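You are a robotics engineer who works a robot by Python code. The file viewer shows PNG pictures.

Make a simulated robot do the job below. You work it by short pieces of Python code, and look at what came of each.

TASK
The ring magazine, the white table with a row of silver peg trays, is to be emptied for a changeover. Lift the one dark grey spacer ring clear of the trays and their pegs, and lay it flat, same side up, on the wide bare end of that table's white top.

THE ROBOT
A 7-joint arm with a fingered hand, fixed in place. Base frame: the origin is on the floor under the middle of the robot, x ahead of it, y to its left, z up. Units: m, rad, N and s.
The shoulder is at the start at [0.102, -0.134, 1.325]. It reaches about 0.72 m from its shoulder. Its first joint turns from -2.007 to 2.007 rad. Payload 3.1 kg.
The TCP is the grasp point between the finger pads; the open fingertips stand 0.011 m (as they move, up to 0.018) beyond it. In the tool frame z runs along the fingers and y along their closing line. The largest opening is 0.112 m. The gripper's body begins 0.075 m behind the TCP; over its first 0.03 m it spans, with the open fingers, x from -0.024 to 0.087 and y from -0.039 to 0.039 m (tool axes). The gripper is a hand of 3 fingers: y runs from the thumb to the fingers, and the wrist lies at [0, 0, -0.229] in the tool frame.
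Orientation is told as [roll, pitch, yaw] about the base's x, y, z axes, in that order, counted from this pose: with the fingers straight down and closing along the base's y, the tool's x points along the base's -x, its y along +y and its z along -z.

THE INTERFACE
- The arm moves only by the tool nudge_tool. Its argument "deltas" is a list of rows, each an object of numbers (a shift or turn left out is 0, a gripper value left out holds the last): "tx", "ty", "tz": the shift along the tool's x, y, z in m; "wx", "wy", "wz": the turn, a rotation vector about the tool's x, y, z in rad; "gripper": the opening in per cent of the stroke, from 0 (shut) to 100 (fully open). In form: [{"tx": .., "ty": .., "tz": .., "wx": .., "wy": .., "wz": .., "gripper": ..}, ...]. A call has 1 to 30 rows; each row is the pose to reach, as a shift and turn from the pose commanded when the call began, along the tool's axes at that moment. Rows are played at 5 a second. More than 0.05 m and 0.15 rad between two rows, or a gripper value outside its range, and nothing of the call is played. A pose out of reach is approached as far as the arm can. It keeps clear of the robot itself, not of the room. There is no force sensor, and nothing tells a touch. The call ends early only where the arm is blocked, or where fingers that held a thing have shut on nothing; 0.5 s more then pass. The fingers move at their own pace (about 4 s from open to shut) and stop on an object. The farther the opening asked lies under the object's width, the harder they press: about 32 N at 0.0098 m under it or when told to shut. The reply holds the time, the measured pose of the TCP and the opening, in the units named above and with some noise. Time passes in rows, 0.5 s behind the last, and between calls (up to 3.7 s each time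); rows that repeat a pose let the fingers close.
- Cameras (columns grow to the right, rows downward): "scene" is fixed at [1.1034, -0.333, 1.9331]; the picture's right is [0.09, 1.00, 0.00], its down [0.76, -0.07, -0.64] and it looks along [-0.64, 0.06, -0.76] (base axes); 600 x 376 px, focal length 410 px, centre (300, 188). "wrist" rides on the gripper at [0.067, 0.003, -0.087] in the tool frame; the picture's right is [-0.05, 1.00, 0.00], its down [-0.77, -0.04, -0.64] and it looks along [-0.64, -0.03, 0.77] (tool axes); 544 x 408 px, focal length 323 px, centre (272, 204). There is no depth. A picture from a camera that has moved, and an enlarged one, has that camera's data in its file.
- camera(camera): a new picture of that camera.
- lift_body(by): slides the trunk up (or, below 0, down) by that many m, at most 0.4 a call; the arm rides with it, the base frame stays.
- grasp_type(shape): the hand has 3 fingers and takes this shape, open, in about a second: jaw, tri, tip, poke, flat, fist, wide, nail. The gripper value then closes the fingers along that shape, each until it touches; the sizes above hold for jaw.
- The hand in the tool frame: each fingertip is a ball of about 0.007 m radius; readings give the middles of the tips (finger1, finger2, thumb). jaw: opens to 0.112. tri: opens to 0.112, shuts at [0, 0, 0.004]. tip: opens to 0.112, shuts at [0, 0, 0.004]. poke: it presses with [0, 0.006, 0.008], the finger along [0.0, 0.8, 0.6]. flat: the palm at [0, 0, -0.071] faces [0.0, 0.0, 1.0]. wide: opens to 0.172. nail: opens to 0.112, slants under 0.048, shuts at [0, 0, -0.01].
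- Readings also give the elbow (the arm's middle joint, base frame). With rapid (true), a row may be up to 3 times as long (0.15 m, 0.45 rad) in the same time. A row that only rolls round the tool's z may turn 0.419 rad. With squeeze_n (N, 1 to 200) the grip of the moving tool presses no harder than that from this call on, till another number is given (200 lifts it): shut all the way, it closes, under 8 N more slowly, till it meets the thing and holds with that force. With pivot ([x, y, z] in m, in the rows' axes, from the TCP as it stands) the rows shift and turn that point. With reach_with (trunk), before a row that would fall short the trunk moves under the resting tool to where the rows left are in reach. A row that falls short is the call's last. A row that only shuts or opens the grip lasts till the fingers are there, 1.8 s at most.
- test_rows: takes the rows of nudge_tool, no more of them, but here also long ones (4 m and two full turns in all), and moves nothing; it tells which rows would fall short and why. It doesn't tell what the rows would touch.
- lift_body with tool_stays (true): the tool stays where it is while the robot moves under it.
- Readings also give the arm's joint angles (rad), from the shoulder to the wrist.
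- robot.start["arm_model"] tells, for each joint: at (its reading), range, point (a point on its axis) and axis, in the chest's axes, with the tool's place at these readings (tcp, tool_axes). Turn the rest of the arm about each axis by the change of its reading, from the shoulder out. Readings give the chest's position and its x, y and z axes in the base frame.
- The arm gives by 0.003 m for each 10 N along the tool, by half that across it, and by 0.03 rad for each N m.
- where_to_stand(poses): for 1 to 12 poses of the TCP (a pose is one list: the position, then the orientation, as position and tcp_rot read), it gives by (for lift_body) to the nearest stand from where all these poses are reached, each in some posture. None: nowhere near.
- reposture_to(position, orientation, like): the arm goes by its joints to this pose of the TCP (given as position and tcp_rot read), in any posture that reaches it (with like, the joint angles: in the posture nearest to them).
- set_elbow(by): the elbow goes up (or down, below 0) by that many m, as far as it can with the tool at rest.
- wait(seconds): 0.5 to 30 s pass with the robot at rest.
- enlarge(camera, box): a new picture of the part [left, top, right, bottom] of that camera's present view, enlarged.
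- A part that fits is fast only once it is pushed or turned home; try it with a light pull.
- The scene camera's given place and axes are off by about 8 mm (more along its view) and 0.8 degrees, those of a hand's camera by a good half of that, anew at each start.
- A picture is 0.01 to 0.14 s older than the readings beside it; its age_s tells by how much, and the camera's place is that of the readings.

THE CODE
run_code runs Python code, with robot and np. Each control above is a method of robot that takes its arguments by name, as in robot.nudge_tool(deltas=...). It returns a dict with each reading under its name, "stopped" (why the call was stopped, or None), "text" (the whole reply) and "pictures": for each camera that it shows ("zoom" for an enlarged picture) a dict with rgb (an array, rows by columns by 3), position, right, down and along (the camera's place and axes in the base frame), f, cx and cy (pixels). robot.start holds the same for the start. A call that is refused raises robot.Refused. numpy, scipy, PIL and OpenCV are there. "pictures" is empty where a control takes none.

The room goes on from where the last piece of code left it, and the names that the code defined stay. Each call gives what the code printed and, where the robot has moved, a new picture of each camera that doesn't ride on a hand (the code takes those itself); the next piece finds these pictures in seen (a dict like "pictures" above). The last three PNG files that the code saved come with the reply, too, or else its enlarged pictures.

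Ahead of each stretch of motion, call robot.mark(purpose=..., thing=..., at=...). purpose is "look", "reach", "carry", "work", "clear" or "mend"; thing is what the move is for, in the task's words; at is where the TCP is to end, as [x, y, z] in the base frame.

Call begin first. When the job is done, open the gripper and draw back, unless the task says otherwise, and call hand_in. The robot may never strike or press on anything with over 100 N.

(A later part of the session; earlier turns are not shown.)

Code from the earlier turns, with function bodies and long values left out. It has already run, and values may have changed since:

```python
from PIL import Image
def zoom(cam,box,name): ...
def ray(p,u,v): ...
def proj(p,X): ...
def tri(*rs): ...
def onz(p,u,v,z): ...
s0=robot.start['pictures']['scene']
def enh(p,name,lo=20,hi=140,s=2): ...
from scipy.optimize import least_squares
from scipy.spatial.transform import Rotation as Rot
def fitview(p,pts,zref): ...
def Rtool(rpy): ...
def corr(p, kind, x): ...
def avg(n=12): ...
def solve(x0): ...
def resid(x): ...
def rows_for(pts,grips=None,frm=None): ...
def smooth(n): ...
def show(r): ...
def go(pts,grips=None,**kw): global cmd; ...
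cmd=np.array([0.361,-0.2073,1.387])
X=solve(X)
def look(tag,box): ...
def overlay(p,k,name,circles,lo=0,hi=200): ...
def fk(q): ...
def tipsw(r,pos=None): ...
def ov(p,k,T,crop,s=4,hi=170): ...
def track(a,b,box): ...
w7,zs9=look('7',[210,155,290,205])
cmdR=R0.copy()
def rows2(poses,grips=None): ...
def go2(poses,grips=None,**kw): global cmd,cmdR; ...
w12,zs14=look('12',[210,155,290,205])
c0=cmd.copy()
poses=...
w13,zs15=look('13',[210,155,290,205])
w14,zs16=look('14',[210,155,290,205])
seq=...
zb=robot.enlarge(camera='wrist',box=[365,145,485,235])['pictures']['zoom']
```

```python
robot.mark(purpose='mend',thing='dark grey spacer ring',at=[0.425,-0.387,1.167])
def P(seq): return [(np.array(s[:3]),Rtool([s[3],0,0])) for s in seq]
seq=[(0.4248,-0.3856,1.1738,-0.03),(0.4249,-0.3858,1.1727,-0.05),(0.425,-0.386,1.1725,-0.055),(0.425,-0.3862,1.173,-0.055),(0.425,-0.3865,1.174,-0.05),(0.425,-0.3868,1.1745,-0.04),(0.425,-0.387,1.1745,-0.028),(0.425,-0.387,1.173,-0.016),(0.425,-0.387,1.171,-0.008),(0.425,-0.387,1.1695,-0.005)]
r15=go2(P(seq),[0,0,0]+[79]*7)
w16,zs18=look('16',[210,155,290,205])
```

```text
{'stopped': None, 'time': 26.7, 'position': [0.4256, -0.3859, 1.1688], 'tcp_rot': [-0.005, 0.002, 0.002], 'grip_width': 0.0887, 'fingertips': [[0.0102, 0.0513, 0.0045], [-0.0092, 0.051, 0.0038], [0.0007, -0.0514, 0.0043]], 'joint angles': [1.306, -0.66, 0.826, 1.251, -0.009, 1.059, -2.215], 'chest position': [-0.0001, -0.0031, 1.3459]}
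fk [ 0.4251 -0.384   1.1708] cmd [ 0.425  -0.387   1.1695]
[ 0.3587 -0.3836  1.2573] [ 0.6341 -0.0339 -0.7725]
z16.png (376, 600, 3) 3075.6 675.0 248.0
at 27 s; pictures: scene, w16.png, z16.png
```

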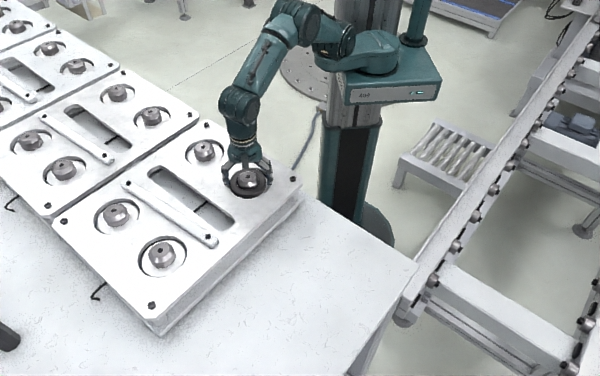

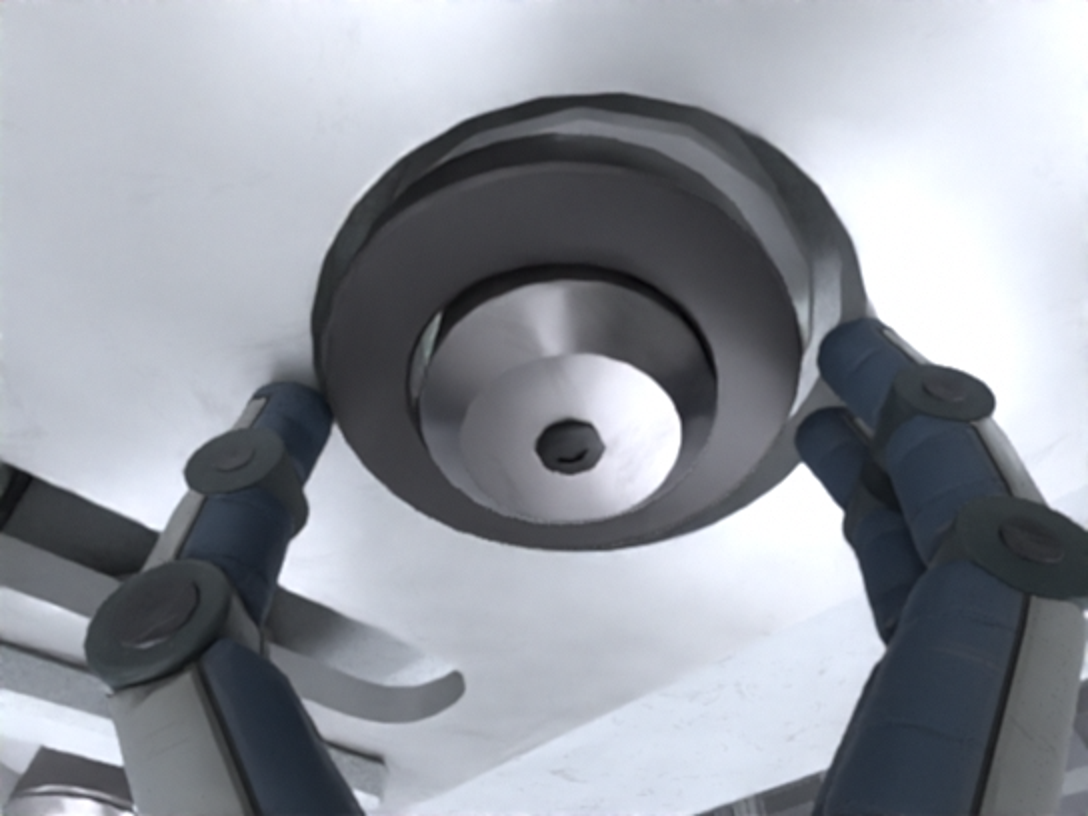

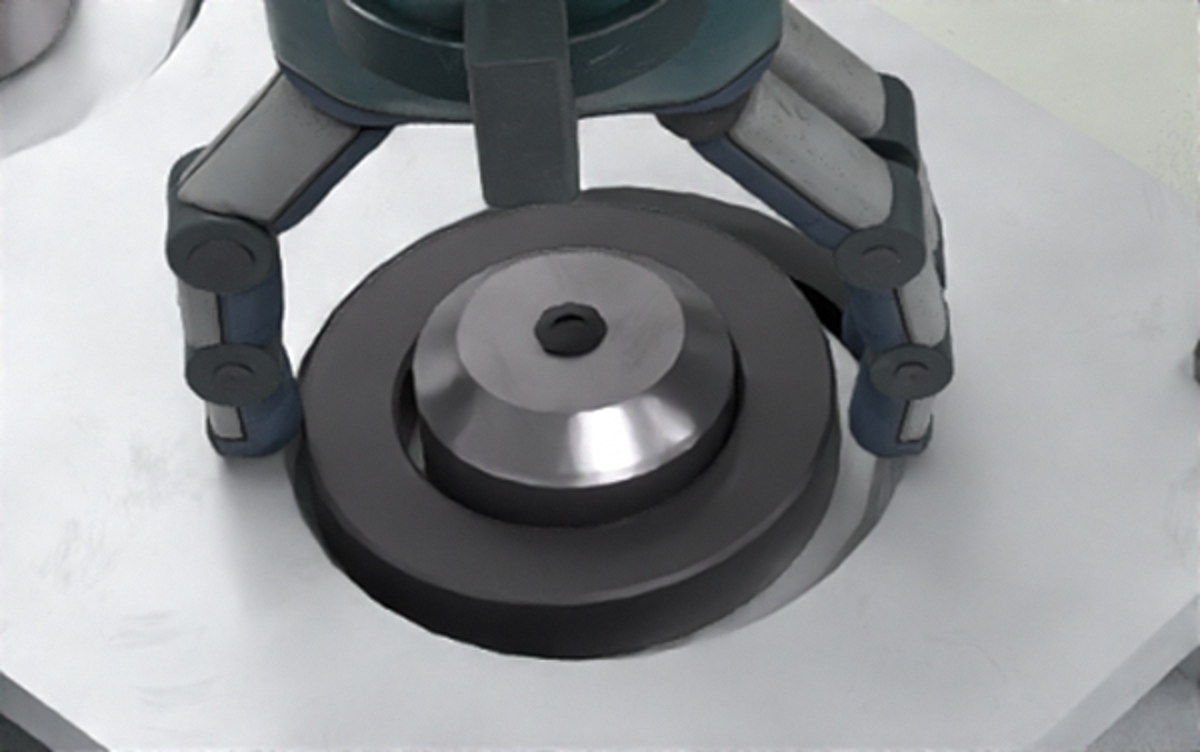

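```python
robot.mark(purpose='mend',thing='dark grey spacer ring',at=[0.424,-0.387,1.167])
r16=go2(P([(0.4238,-0.3877,1.1697,-0.005)]*2),[0,0],squeeze_n=3)
r17=go2(P([(0.4238,-0.3877,z,a) for z,a in ((1.167,-0.006),(1.164,-0.008),(1.161,-0.01),(1.158,-0.012))]))
r18=go2([(cmd.copy(),cmdR)],[0],squeeze_n=16)
w17,zs19=look('17',[210,155,290,205])
zb=robot.enlarge(camera='wrist',box=[365,145,485,235])['pictures']['zoom']; enh(zb,'zb.png',0,200)
```

```text
{'stopped': None, 'time': 27.6, 'position': [0.4233, -0.3871, 1.1704], 'tcp_rot': [-0.005, 0.002, 0.002], 'grip_width': 0.0834, 'fingertips': [[0.0107, 0.0478, 0.0052], [-0.0106, 0.048, 0.0043], [-0.0001, -0.0497, 0.0045]], 'joint angles': [1.309, -0.658, 0.826, 1.25, -0.007, 1.061, -2.22], 'chest position': [0.0, -0.0026, 1.3459]}
fk [ 0.4236 -0.3853  1.171 ] cmd [ 0.4238 -0.3877  1.1697]
{'stopped': None, 'time': 28.6, 'position': [0.4237, -0.3849, 1.1689], 'tcp_rot': [-0.014, -0.005, 0.002], 'grip_width': 0.0792, 'fingertips': [[0.0096, 0.0464, 0.0047], [-0.0094, 0.0466, 0.0044], [0.0002, -0.0504, 0.0026]], 'joint angles': [1.307, -0.658, 0.833, 1.255, -0.009, 1.042, -2.217], 'chest position': [-0.001, 0.0006, 1.3453]}
fk [ 0.4254 -0.3858  1.1671] cmd [ 0.4238 -0.3877  1.158 ]
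{'stopped': None, 'time': 29.3, 'position': [0.4237, -0.3848, 1.1685], 'tcp_rot': [-0.019, -0.004, 0.001], 'grip_width': 0.0772, 'fingertips': [[0.0096, 0.0464, 0.0047], [-0.0093, 0.0462, 0.004], [-0.0003, -0.0488, 0.0029]], 'joint angles': [1.309, -0.663, 0.831, 1.26, -0.014, 1.037, -2.211], 'chest position': [-0.0011, 0.0008, 1.345]}
fk [ 0.4252 -0.3857  1.1669] cmd [ 0.4238 -0.3877  1.158 ]
[ 0.3571 -0.381   1.2549] [ 0.6384 -0.045  -0.7683]
z17.png (376, 600, 3) 3075.6 675.0 248.0
at 29 s; pictures: scene, w17.png, z17.png, zb.png
```

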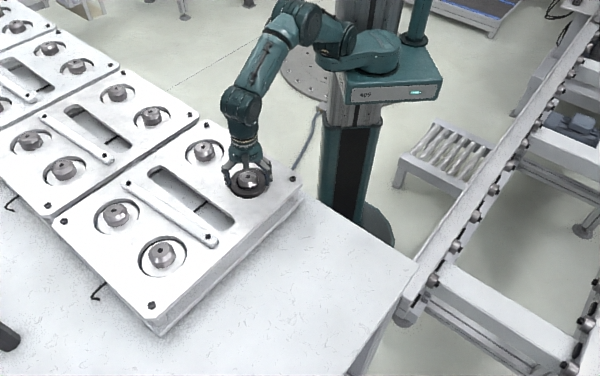

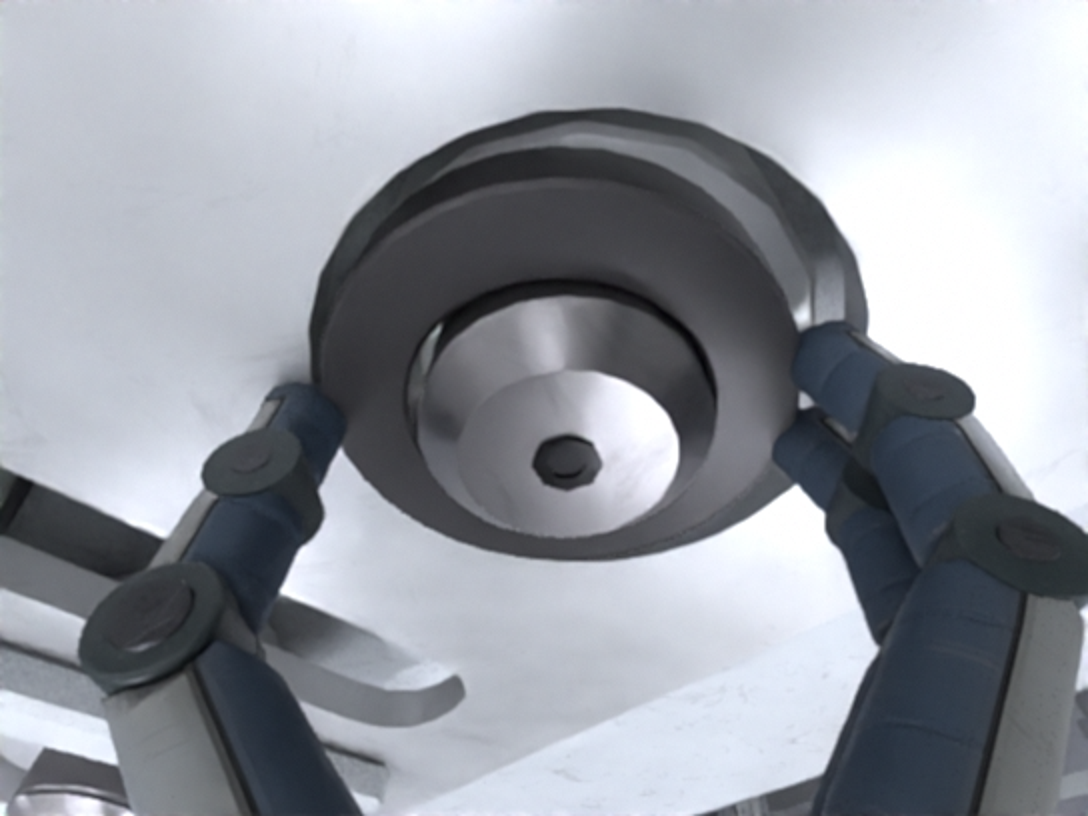

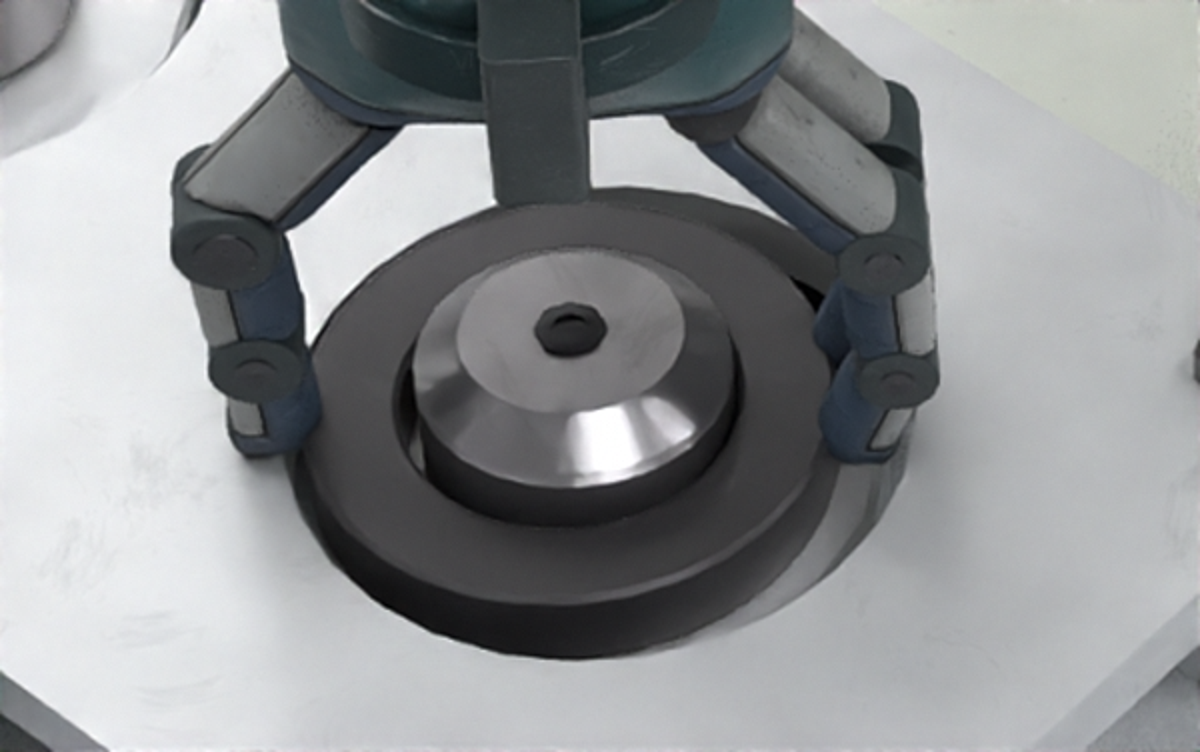

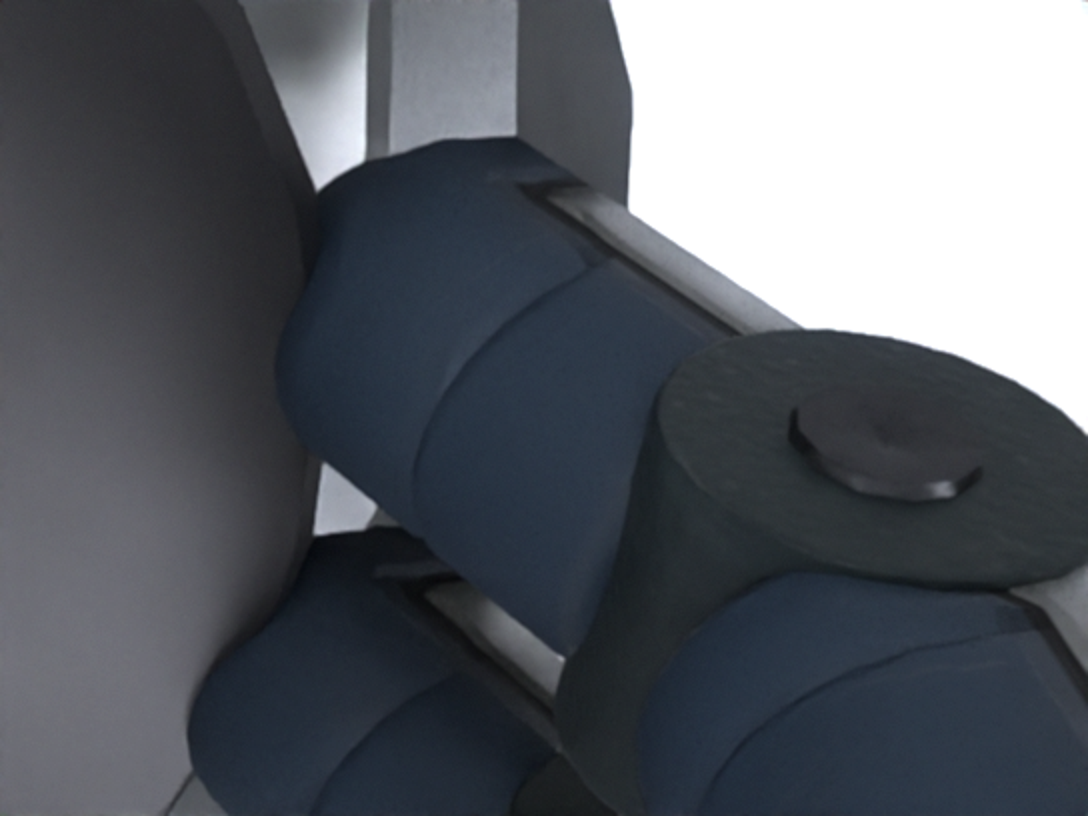

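```python
th=np.array([0,-0.048,0.0035]); T0=cmd+cmdR@th; print(T0)
poses=[]
for dy,dz,a in ((0.0005,0.0015,-0.002),(0.001,0.003,0.012),(0.0018,0.0042,0.03),(0.0025,0.005,0.052),(0.0032,0.0052,0.076),(0.0038,0.0052,0.10),(0.0044,0.0052,0.12),(0.005,0.0052,0.135)):
    R=Rtool([a,0,0]); poses.append((T0+[0,dy,dz]-R@th,R))
robot.mark(purpose='mend',thing='dark grey spacer ring',at=poses[-1][0].tolist())
r19=go2(poses)
w18,zs20=look('18',[210,155,290,205])
zb=robot.enlarge(camera='wrist',box=[365,145,485,235])['pictures']['zoom']; enh(zb,'zb.png',0,200)
```

```text
[ 0.4238     -0.43573854  1.15507624]
{'stopped': None, 'time': 31.3, 'position': [0.4235, -0.3846, 1.1738], 'tcp_rot': [0.116, 0.001, 0.003], 'grip_width': 0.0738, 'fingertips': [[0.01, 0.0438, 0.0044], [-0.01, 0.0432, 0.0045], [-0.0003, -0.0488, 0.0029]], 'joint angles': [1.265, -0.555, 0.89, 1.117, 0.094, 1.211, -2.32], 'chest position': [0.0001, -0.0011, 1.3443]}
fk [ 0.4245 -0.383   1.1748] cmd [ 0.4238 -0.3836  1.1702]
[ 0.3575 -0.393   1.2614] [ 0.6349  0.061  -0.7702]
z18.png (376, 600, 3) 3075.6 675.0 248.0
at 31 s; pictures: scene, w18.png, z18.png, zb.png
```

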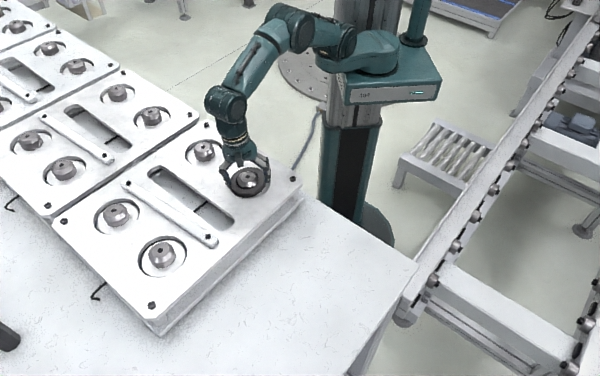

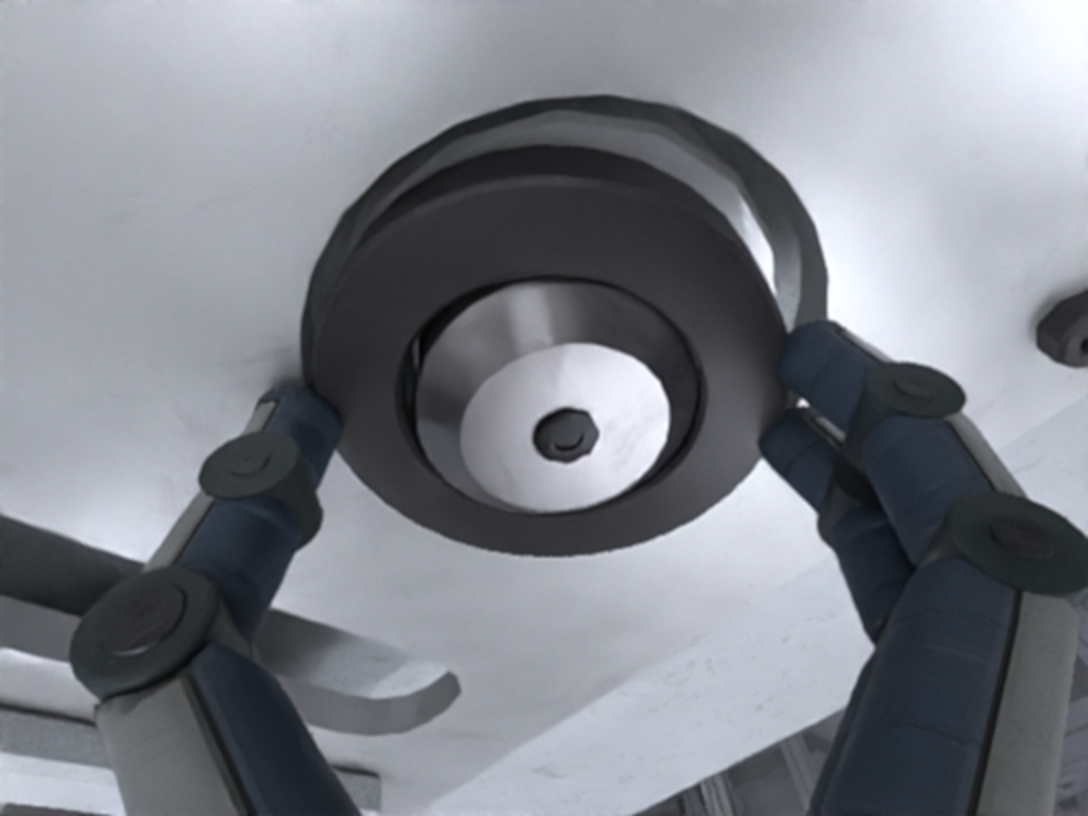

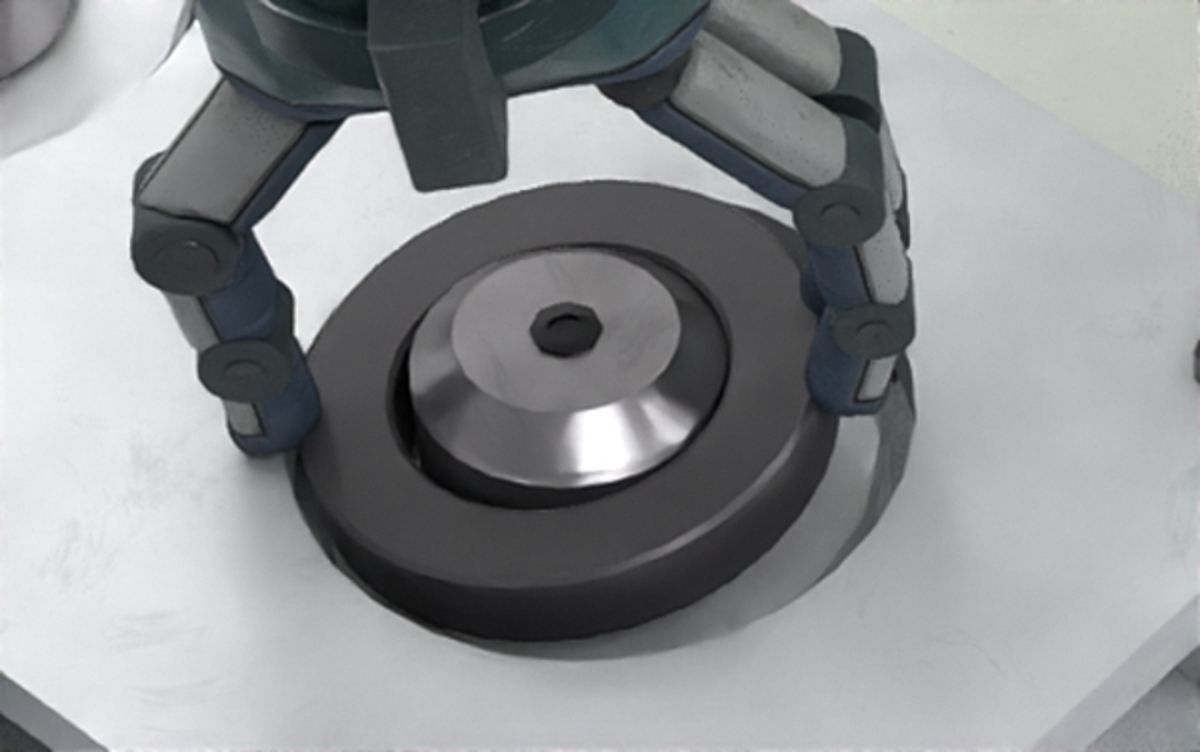

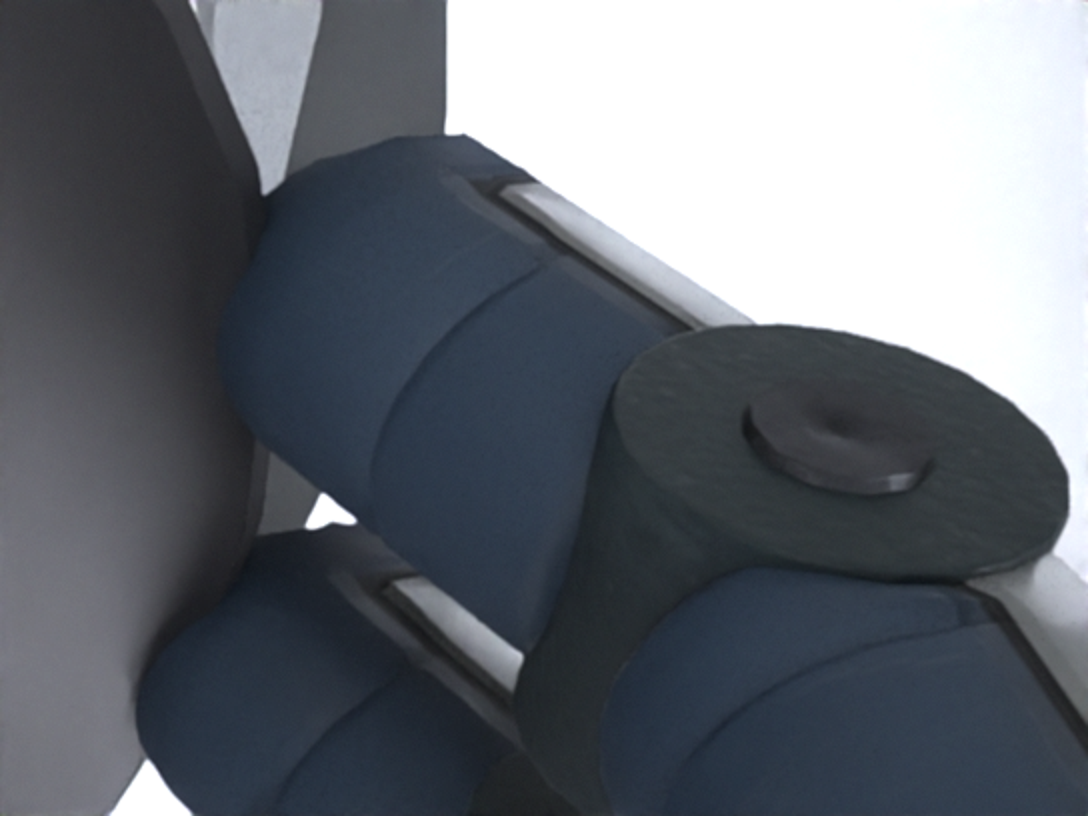

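```python
T0=cmd+cmdR@th
poses=[]
for dy,dz,a in ((0.0005,0.001,0.14),(0.0018,0.0018,0.145),(0.004,0.0018,0.148),(0.0065,0.0018,0.148),(0.009,0.0015,0.15),(0.0115,0.001,0.156),(0.0132,0.0003,0.164),(0.014,0,0.168)):
    R=Rtool([a,0,0]); poses.append((T0+[0,dy,dz]-R@th,R))
robot.mark(purpose='mend',thing='dark grey spacer ring',at=poses[-1][0].tolist())
r20=go2(poses,[0]*len(poses),squeeze_n=19)
w19,zs21=look('19',[210,155,290,205])
zb=robot.enlarge(camera='wrist',box=[365,145,485,235])['pictures']['zoom']; enh(zb,'zb.png',0,200)
```

```text
{'stopped': None, 'time': 33.2, 'position': [0.423, -0.3707, 1.1741], 'tcp_rot': [0.153, 0.001, -0.003], 'grip_width': 0.0737, 'fingertips': [[0.0101, 0.0431, 0.0041], [-0.0098, 0.0432, 0.0032], [0.0002, -0.0495, 0.0033]], 'joint angles': [1.269, -0.569, 0.871, 1.154, 0.124, 1.216, -2.318], 'chest position': [0.0002, -0.0015, 1.3443]}
fk [ 0.4241 -0.3695  1.1757] cmd [ 0.4238 -0.37    1.1718]
[ 0.3575 -0.3822  1.262 ] [ 0.6353  0.0864 -0.7675]
z19.png (376, 600, 3) 3075.6 675.0 248.0
at 33 s; pictures: scene, w19.png, z19.png, zb.png
```

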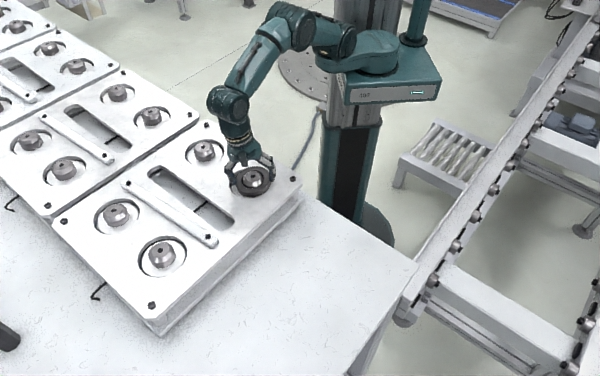

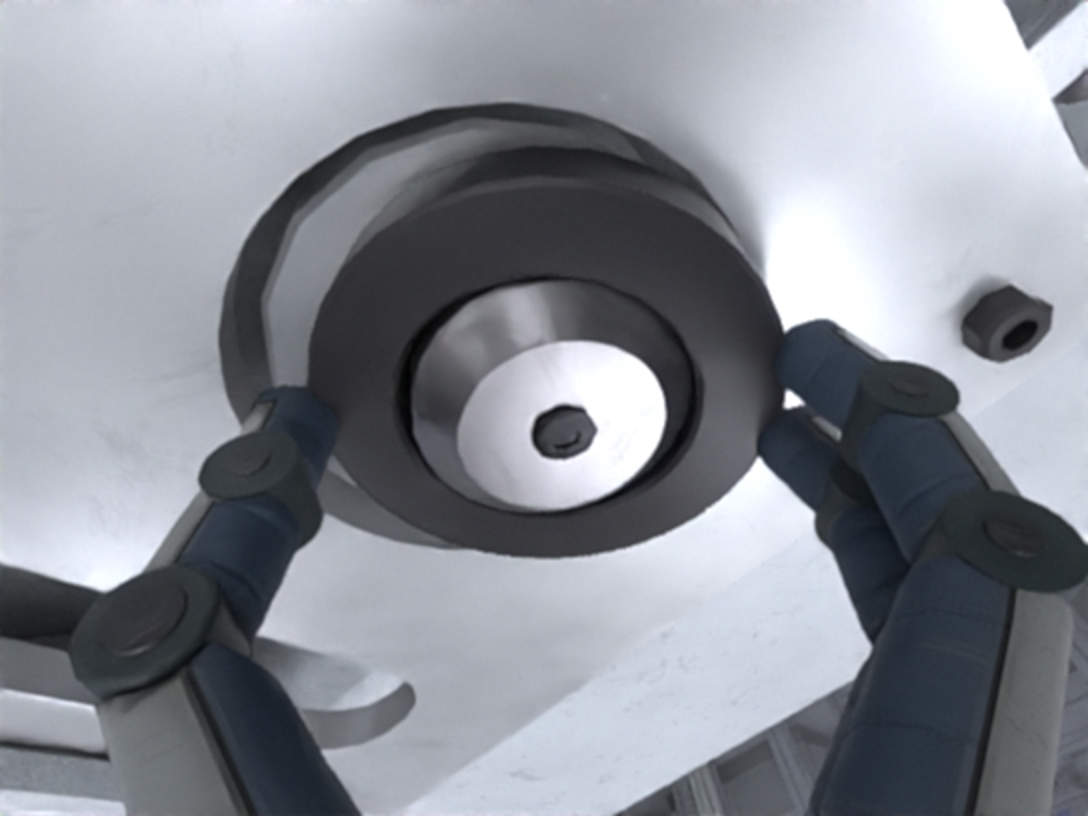

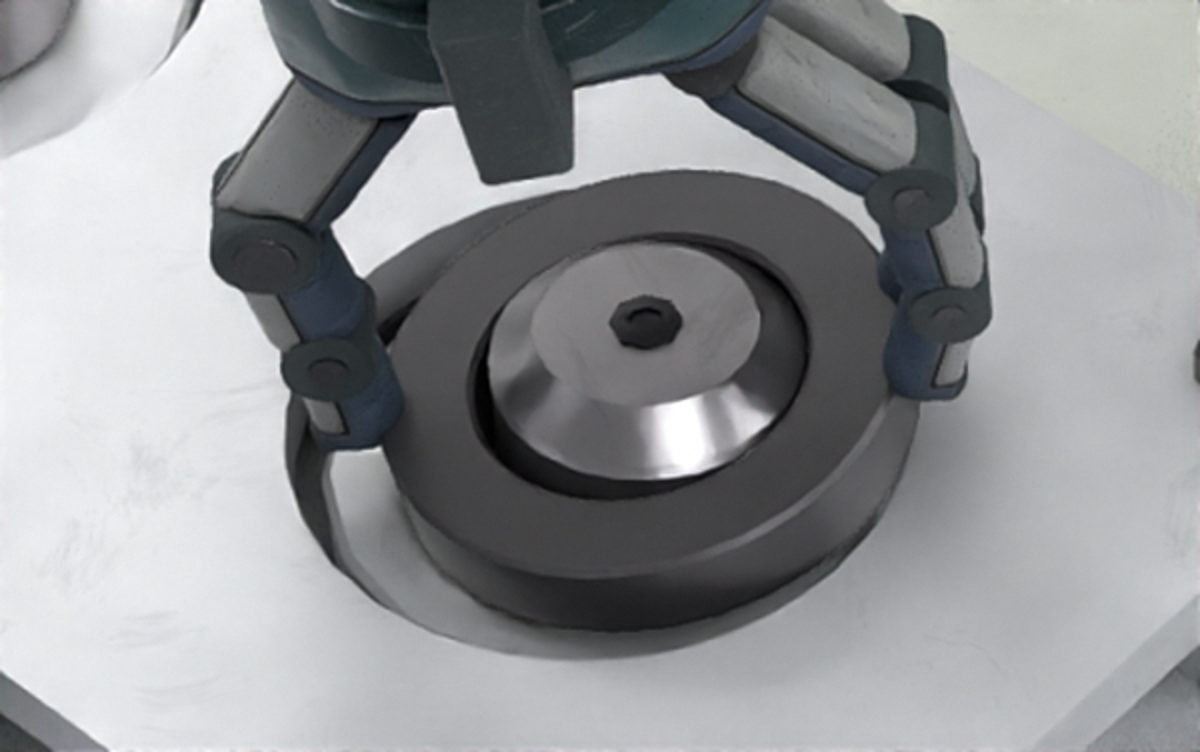

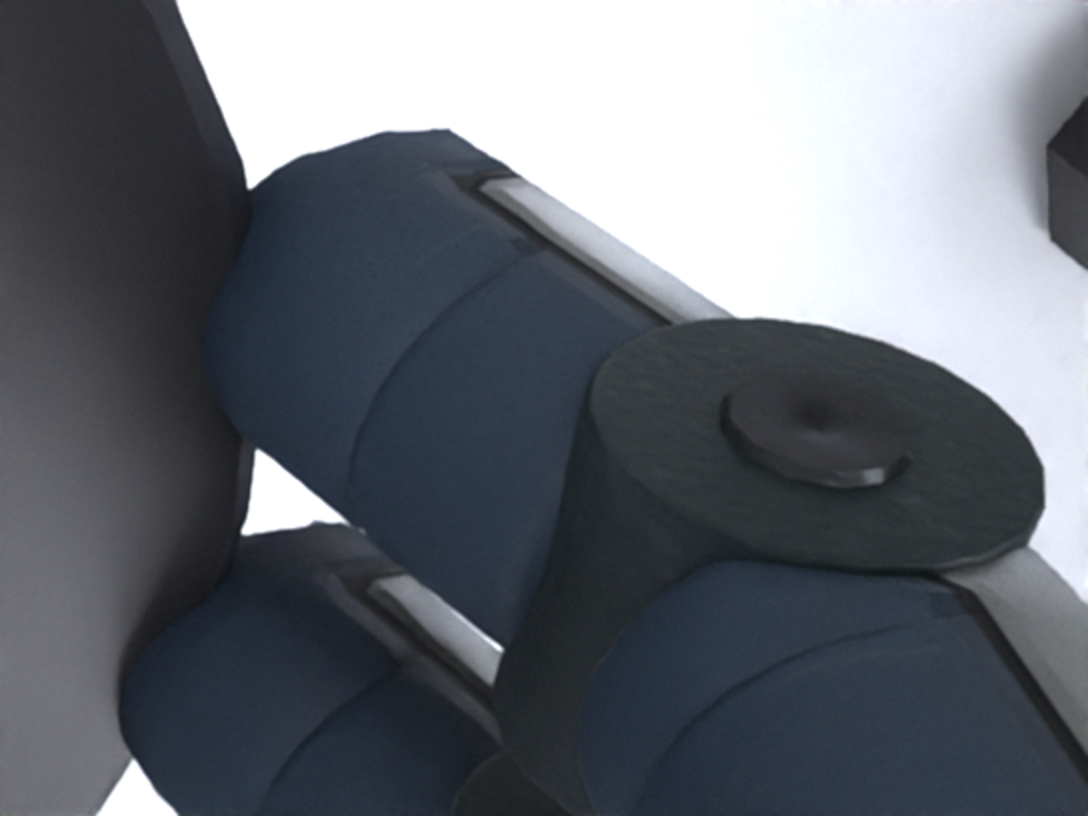

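```python
T0=cmd+cmdR@th
poses=[]
for dy,dz,a in ((-0.0015,0,0.16),(-0.0028,0,0.15),(-0.003,-0.001,0.142),(-0.0029,-0.0022,0.138),(-0.0027,-0.0034,0.136),(-0.0026,-0.004,0.135)):
    R=Rtool([a,0,0]); poses.append((T0+[0,dy,dz]-R@th,R))
robot.mark(purpose='mend',thing='dark grey spacer ring',at=poses[-1][0].tolist())
r21=go2(poses,[0]*len(poses),squeeze_n=5)
w20,zs22=look('20',[210,155,290,205])
zb=robot.enlarge(camera='wrist',box=[365,145,485,235])['pictures']['zoom']; za=robot.enlarge(camera='wrist',box=[95,160,215,250])['pictures']['zoom']
Image.fromarray(np.clip(np.hstack([za['rgb'],zb['rgb']])*1.4,0,255).astype('uint8')).save('zb.png')
```

```text
{'stopped': None, 'time': 34.7, 'position': [0.4237, -0.3733, 1.1684], 'tcp_rot': [0.138, -0.003, -0.003], 'grip_width': 0.0781, 'fingertips': [[0.009, 0.046, 0.0037], [-0.0102, 0.0459, 0.0035], [-0.0012, -0.0485, 0.0035]], 'joint angles': [1.278, -0.581, 0.871, 1.178, 0.115, 1.18, -2.314], 'chest position': [0.0003, -0.0012, 1.3443]}
fk [ 0.4228 -0.3712  1.17  ] cmd [ 0.4238 -0.3722  1.1662]
[ 0.3569 -0.3815  1.2561] [ 0.6374  0.0753 -0.7669]
z20.png (376, 600, 3) 3075.6 675.0 248.0
at 35 s; pictures: scene, w20.png, z20.png, zb.png
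```

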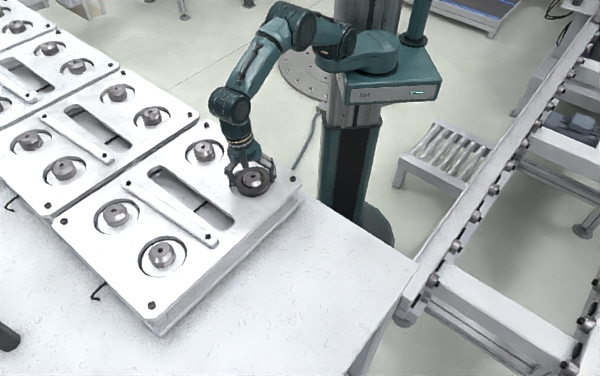

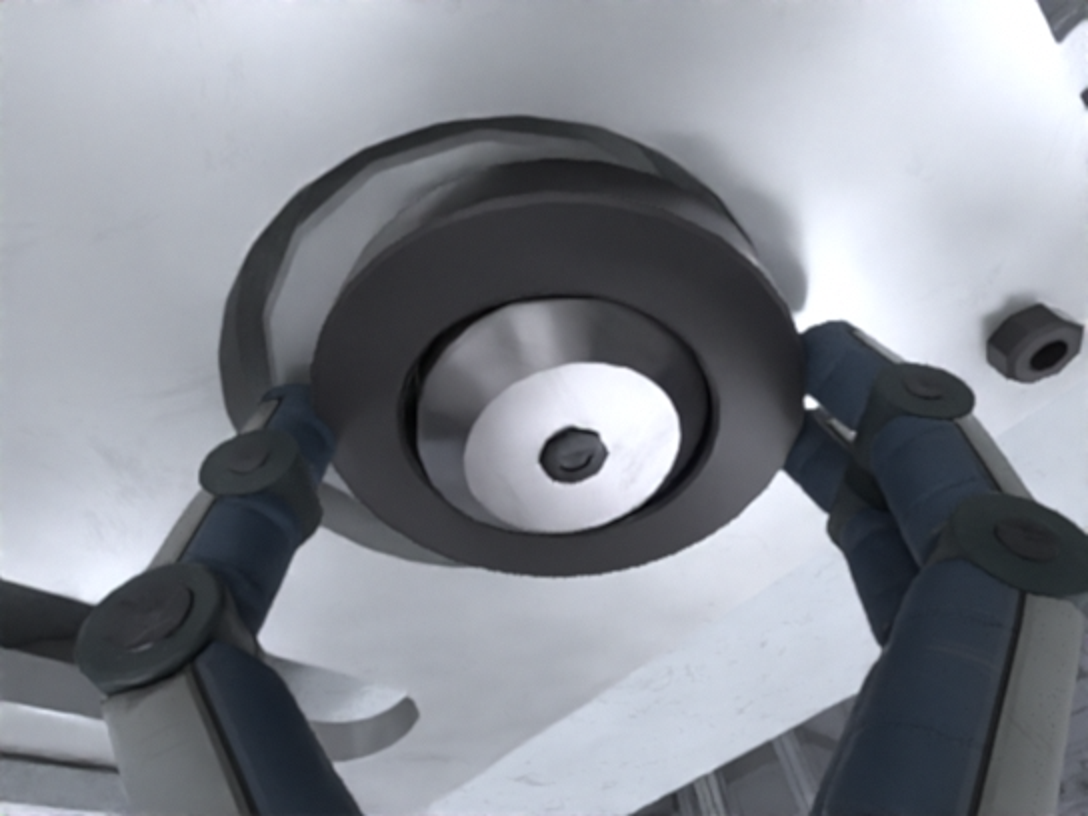

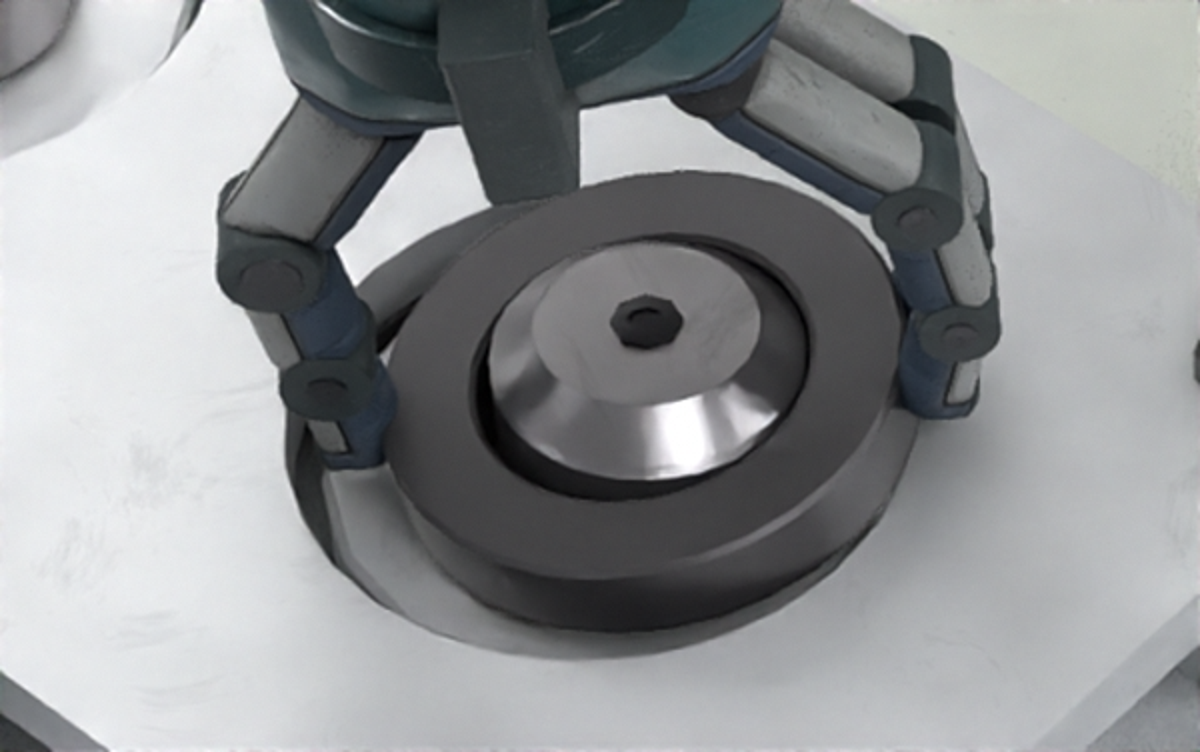

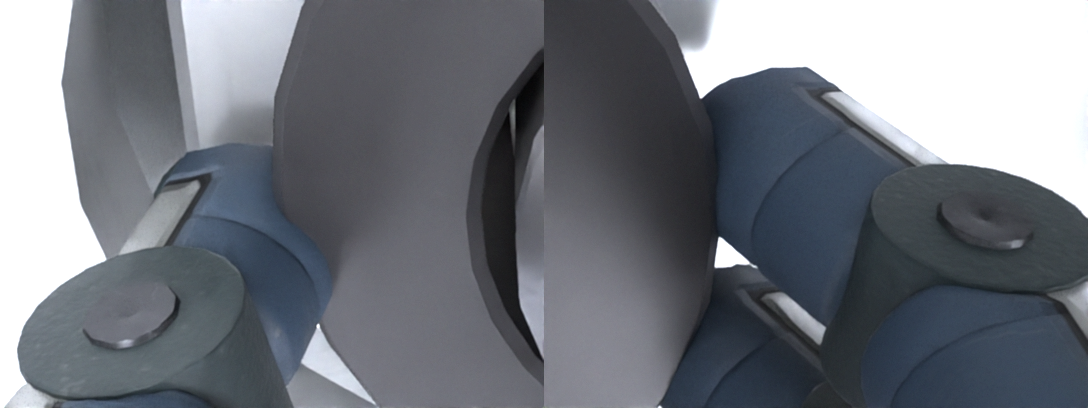

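```python
robot.mark(purpose='carry',thing='dark grey spacer ring',at=[0.595,-0.205,1.072])
seq=[(0.4238,-0.3728,1.1685,0.135),(0.4238,-0.373,1.1707,0.105),(0.4238,-0.373,1.1727,0.068),(0.4238,-0.374,1.1743,0.032),(0.4238,-0.3765,1.1752,0.005),(0.4238,-0.3798,1.1756,-0.01),(0.4238,-0.3825,1.1758,-0.01),(0.4238,-0.3836,1.176,-0.01)]
poses=[(cmd.copy(),cmdR)]+P(seq)
r22=go2(poses,[0]*len(poses),squeeze_n=24)
w21,zs23=look('21',[210,155,290,205])
```

```text
{'stopped': None, 'time': 36.6, 'position': [0.4245, -0.3835, 1.1775], 'tcp_rot': [-0.004, 0.005, -0.002], 'grip_width': 0.0742, 'fingertips': [[0.01, 0.0454, 0.0046], [-0.0098, 0.0449, 0.004], [0.0013, -0.048, 0.0032]], 'joint angles': [1.293, -0.646, 0.792, 1.279, -0.009, 1.068, -2.211], 'chest position': [0.0016, -0.0023, 1.3447]}
fk [ 0.4227 -0.3808  1.1787] cmd [ 0.4238 -0.3836  1.176 ]
[ 0.3578 -0.3805  1.2658] [ 0.6298 -0.0344 -0.7759]
z21.png (376, 600, 3) 3075.6 675.0 248.0
at 37 s; pictures: scene, w21.png, z21.png
```

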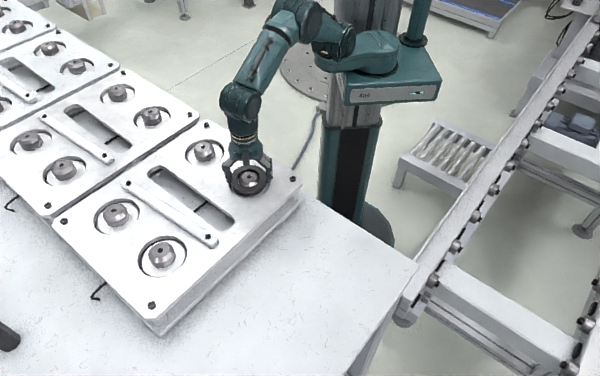

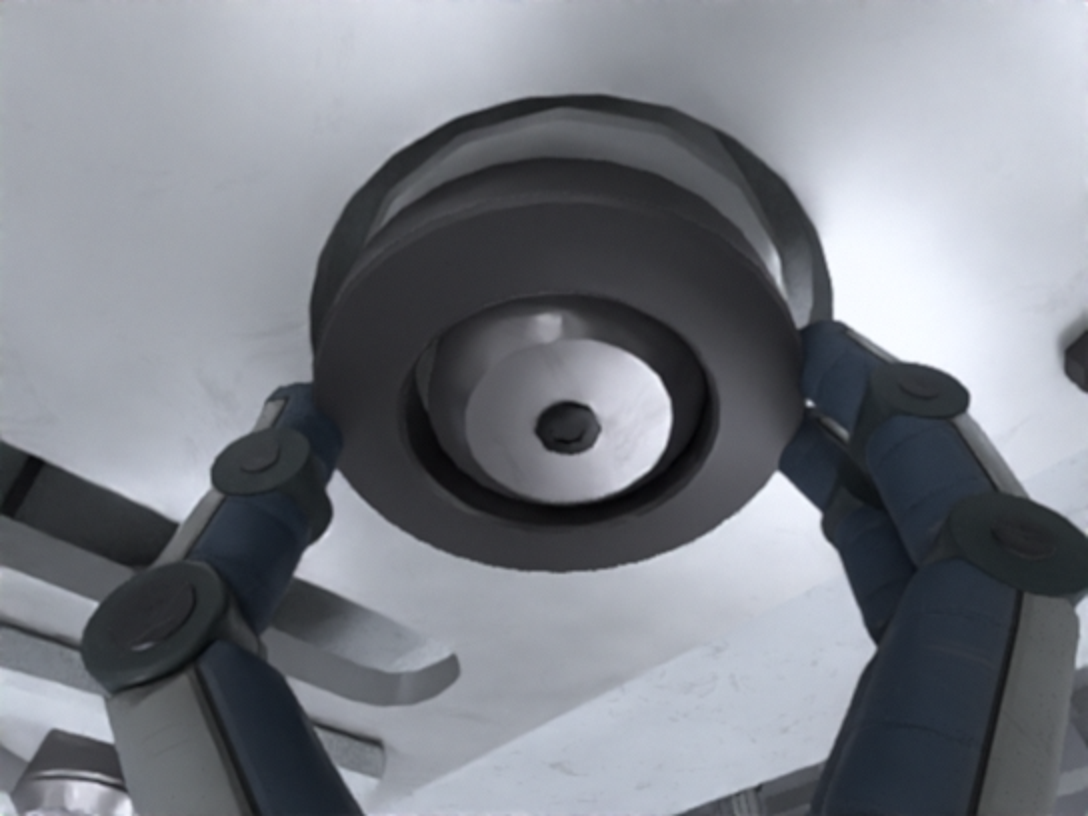

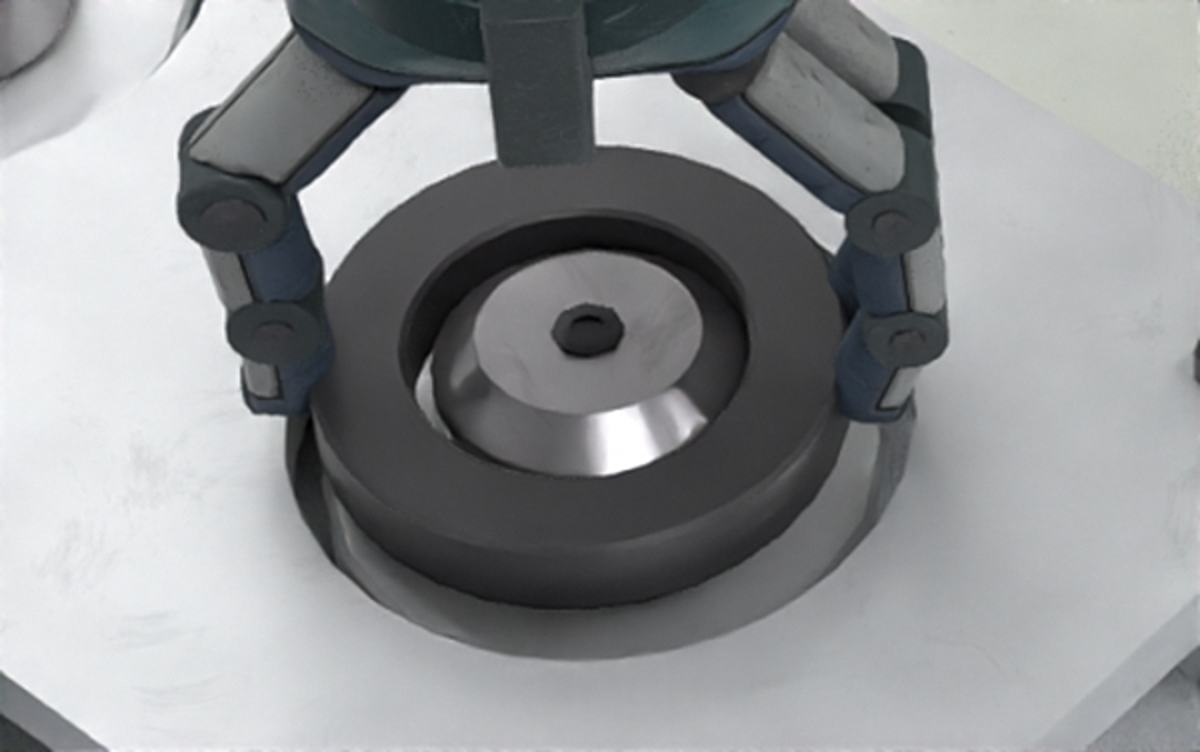

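```python
from scipy.interpolate import PchipInterpolator
Wr=[(315,360),(330,310),(380,255),(460,212),(555,196),(650,207),(730,248),(785,310),(770,478),(720,527),(650,559),(560,572),(470,560),(400,528),(350,482)]
Wi=[(403,405),(420,355),(470,312),(555,293),(640,306),(700,355),(719,410),(700,465),(640,512),(560,525),(480,510),(425,465)]
Sr=[(340,268),(400,207),(470,171),(620,147),(700,163),(770,197),(820,248),(330,440),(380,497),(470,540),(570,548),(680,530),(770,481),(820,425)]
Si=[(398,360),(420,290),(490,230),(590,208),(680,224),(735,275),(750,345),(725,410),(660,461),(575,478),(490,460),(425,415)]
qw,qs=corr(w21,'w',X),corr(zs23,'s',X)
def rr(x):
    c=x[:3]; n=Rot.from_euler('xy',x[3:5]).apply([0,0,1]); out=[]
    for q,l,r,dz in ((qw,Wr,.0433,-.0006),(qw,Wi,.0287,0),(qs,Sr,.0433,-.0006),(qs,Si,.0287,0)):
        for u,v in l:
            o,d=ray(q,u/2,v/2); cc=c+n*dz; p=o+d*((cc-o)@n)/(d@n); out.append(np.linalg.norm(p-cc)-r)
    return np.array(out)
f=least_squares(rr,[.423,-.384,1.177,0,0]); print(f.x.round(4),f.fun.std())
sc=corr(s0,'s',X)
for n,uv in dict(corner=(418,265),edge2=(348,375),edge1=(320,201),tray1=(305,198),tray2=(161,336)).items(): print(n,onz(sc,*uv,X[14]).round(3))
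print(proj(sc,[0.6,-0.215,1.058]))
way=np.array([cmd,[0.4238,-0.3822,1.186],[0.4238,-0.3820,1.203],[0.432,-0.374,1.222],[0.47,-0.337,1.232],[0.53,-0.28,1.222],[0.578,-0.236,1.185],[0.598,-0.217,1.13],[0.60,-0.215,1.10],[0.60,-0.215,1.086]])
d=np.r_[0,np.cumsum(np.linalg.norm(np.diff(way,axis=0),axis=1))]; sp=PchipInterpolator(d,way)
path=sp(smooth(20)*d[-1]); print(path.round(4))
carry=[(p,cmdR) for p in path]
print(robot.test_rows(deltas=rows2(carry+[(np.array([0.6,-0.215,1.07]),cmdR)]))['text'])
```

```text
[ 0.4234 -0.3843  1.1772  0.0047  0.0204] 0.0005438488475520102
corner [0.632 0.005 1.058]
edge2 [ 0.862 -0.205  1.058]
edge1 [ 0.417 -0.203  1.058]
tray1 [ 0.404 -0.242  1.058]
tray2 [ 0.747 -0.584  1.058]
[[324.91757433 260.64279246]]
[[ 0.4238 -0.3831  1.1786]
 [ 0.4238 -0.3822  1.1862]
 [ 0.4238 -0.3821  1.1984]
 [ 0.4266 -0.3792  1.2141]
 [ 0.4363 -0.3698  1.2246]
 [ 0.4517 -0.3548  1.2298]
 [ 0.4701 -0.3369  1.232 ]
 [ 0.4888 -0.3189  1.2308]
 [ 0.5085 -0.3002  1.2274]
 [ 0.5279 -0.2819  1.2226]
 [ 0.5472 -0.2642  1.214 ]
 [ 0.5654 -0.2476  1.1998]
 [ 0.5789 -0.2351  1.1835]
 [ 0.5889 -0.2257  1.164 ]
 [ 0.5957 -0.2192  1.1428]
 [ 0.5986 -0.2164  1.1243]
 [ 0.5998 -0.2152  1.1084]
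 [ 0.6    -0.215   1.0963]
 [ 0.6    -0.215   1.0887]
 [ 0.6    -0.215   1.086 ]]
every row is in reach
fingertips at the last pose, as now bent (base frame): [[0.59, -0.169, 1.066], [0.61, -0.169, 1.066], [0.6, -0.262, 1.068]]
at 37 s; pictures: scene
```

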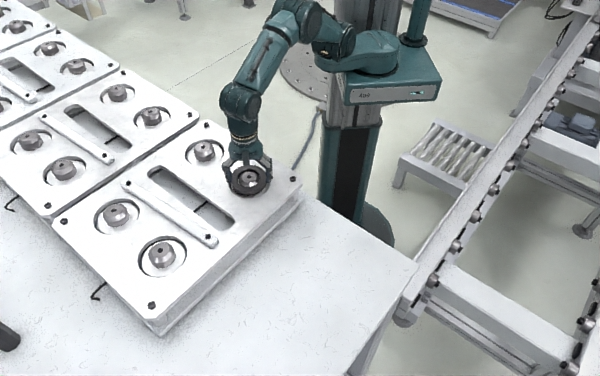

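```python
robot.mark(purpose='carry',thing='dark grey spacer ring',at=[0.60,-0.215,1.072])
R1=Rtool([-0.012,-0.012,0]); k=smooth(20)
carry=[(p,Rtool([-0.01-0.002*a,-0.012*a,0])) for p,a in zip(path,k)]
r23=go2(carry)
w22,zs24=look('22',[285,225,365,275])
```

```text
{'stopped': None, 'time': 41.3, 'position': [0.5999, -0.2134, 1.0866], 'tcp_rot': [-0.01, -0.011, -0.002], 'grip_width': 0.0742, 'fingertips': [[0.01, 0.0454, 0.0046], [-0.0098, 0.0449, 0.004], [0.0013, -0.048, 0.0032]], 'joint angles': [0.761, -0.503, 1.216, 0.85, -0.009, 1.061, -1.824], 'chest position': [0.0042, -0.0009, 1.3454]}
fk [ 0.5982 -0.213   1.0886] cmd [ 0.6   -0.215  1.086]
[ 0.532  -0.2124  1.1729] [ 0.6433 -0.0379 -0.7647]
z22.png (376, 600, 3) 3075.6 112.5 -277.0
at 41 s; pictures: scene, w22.png, z22.png
```

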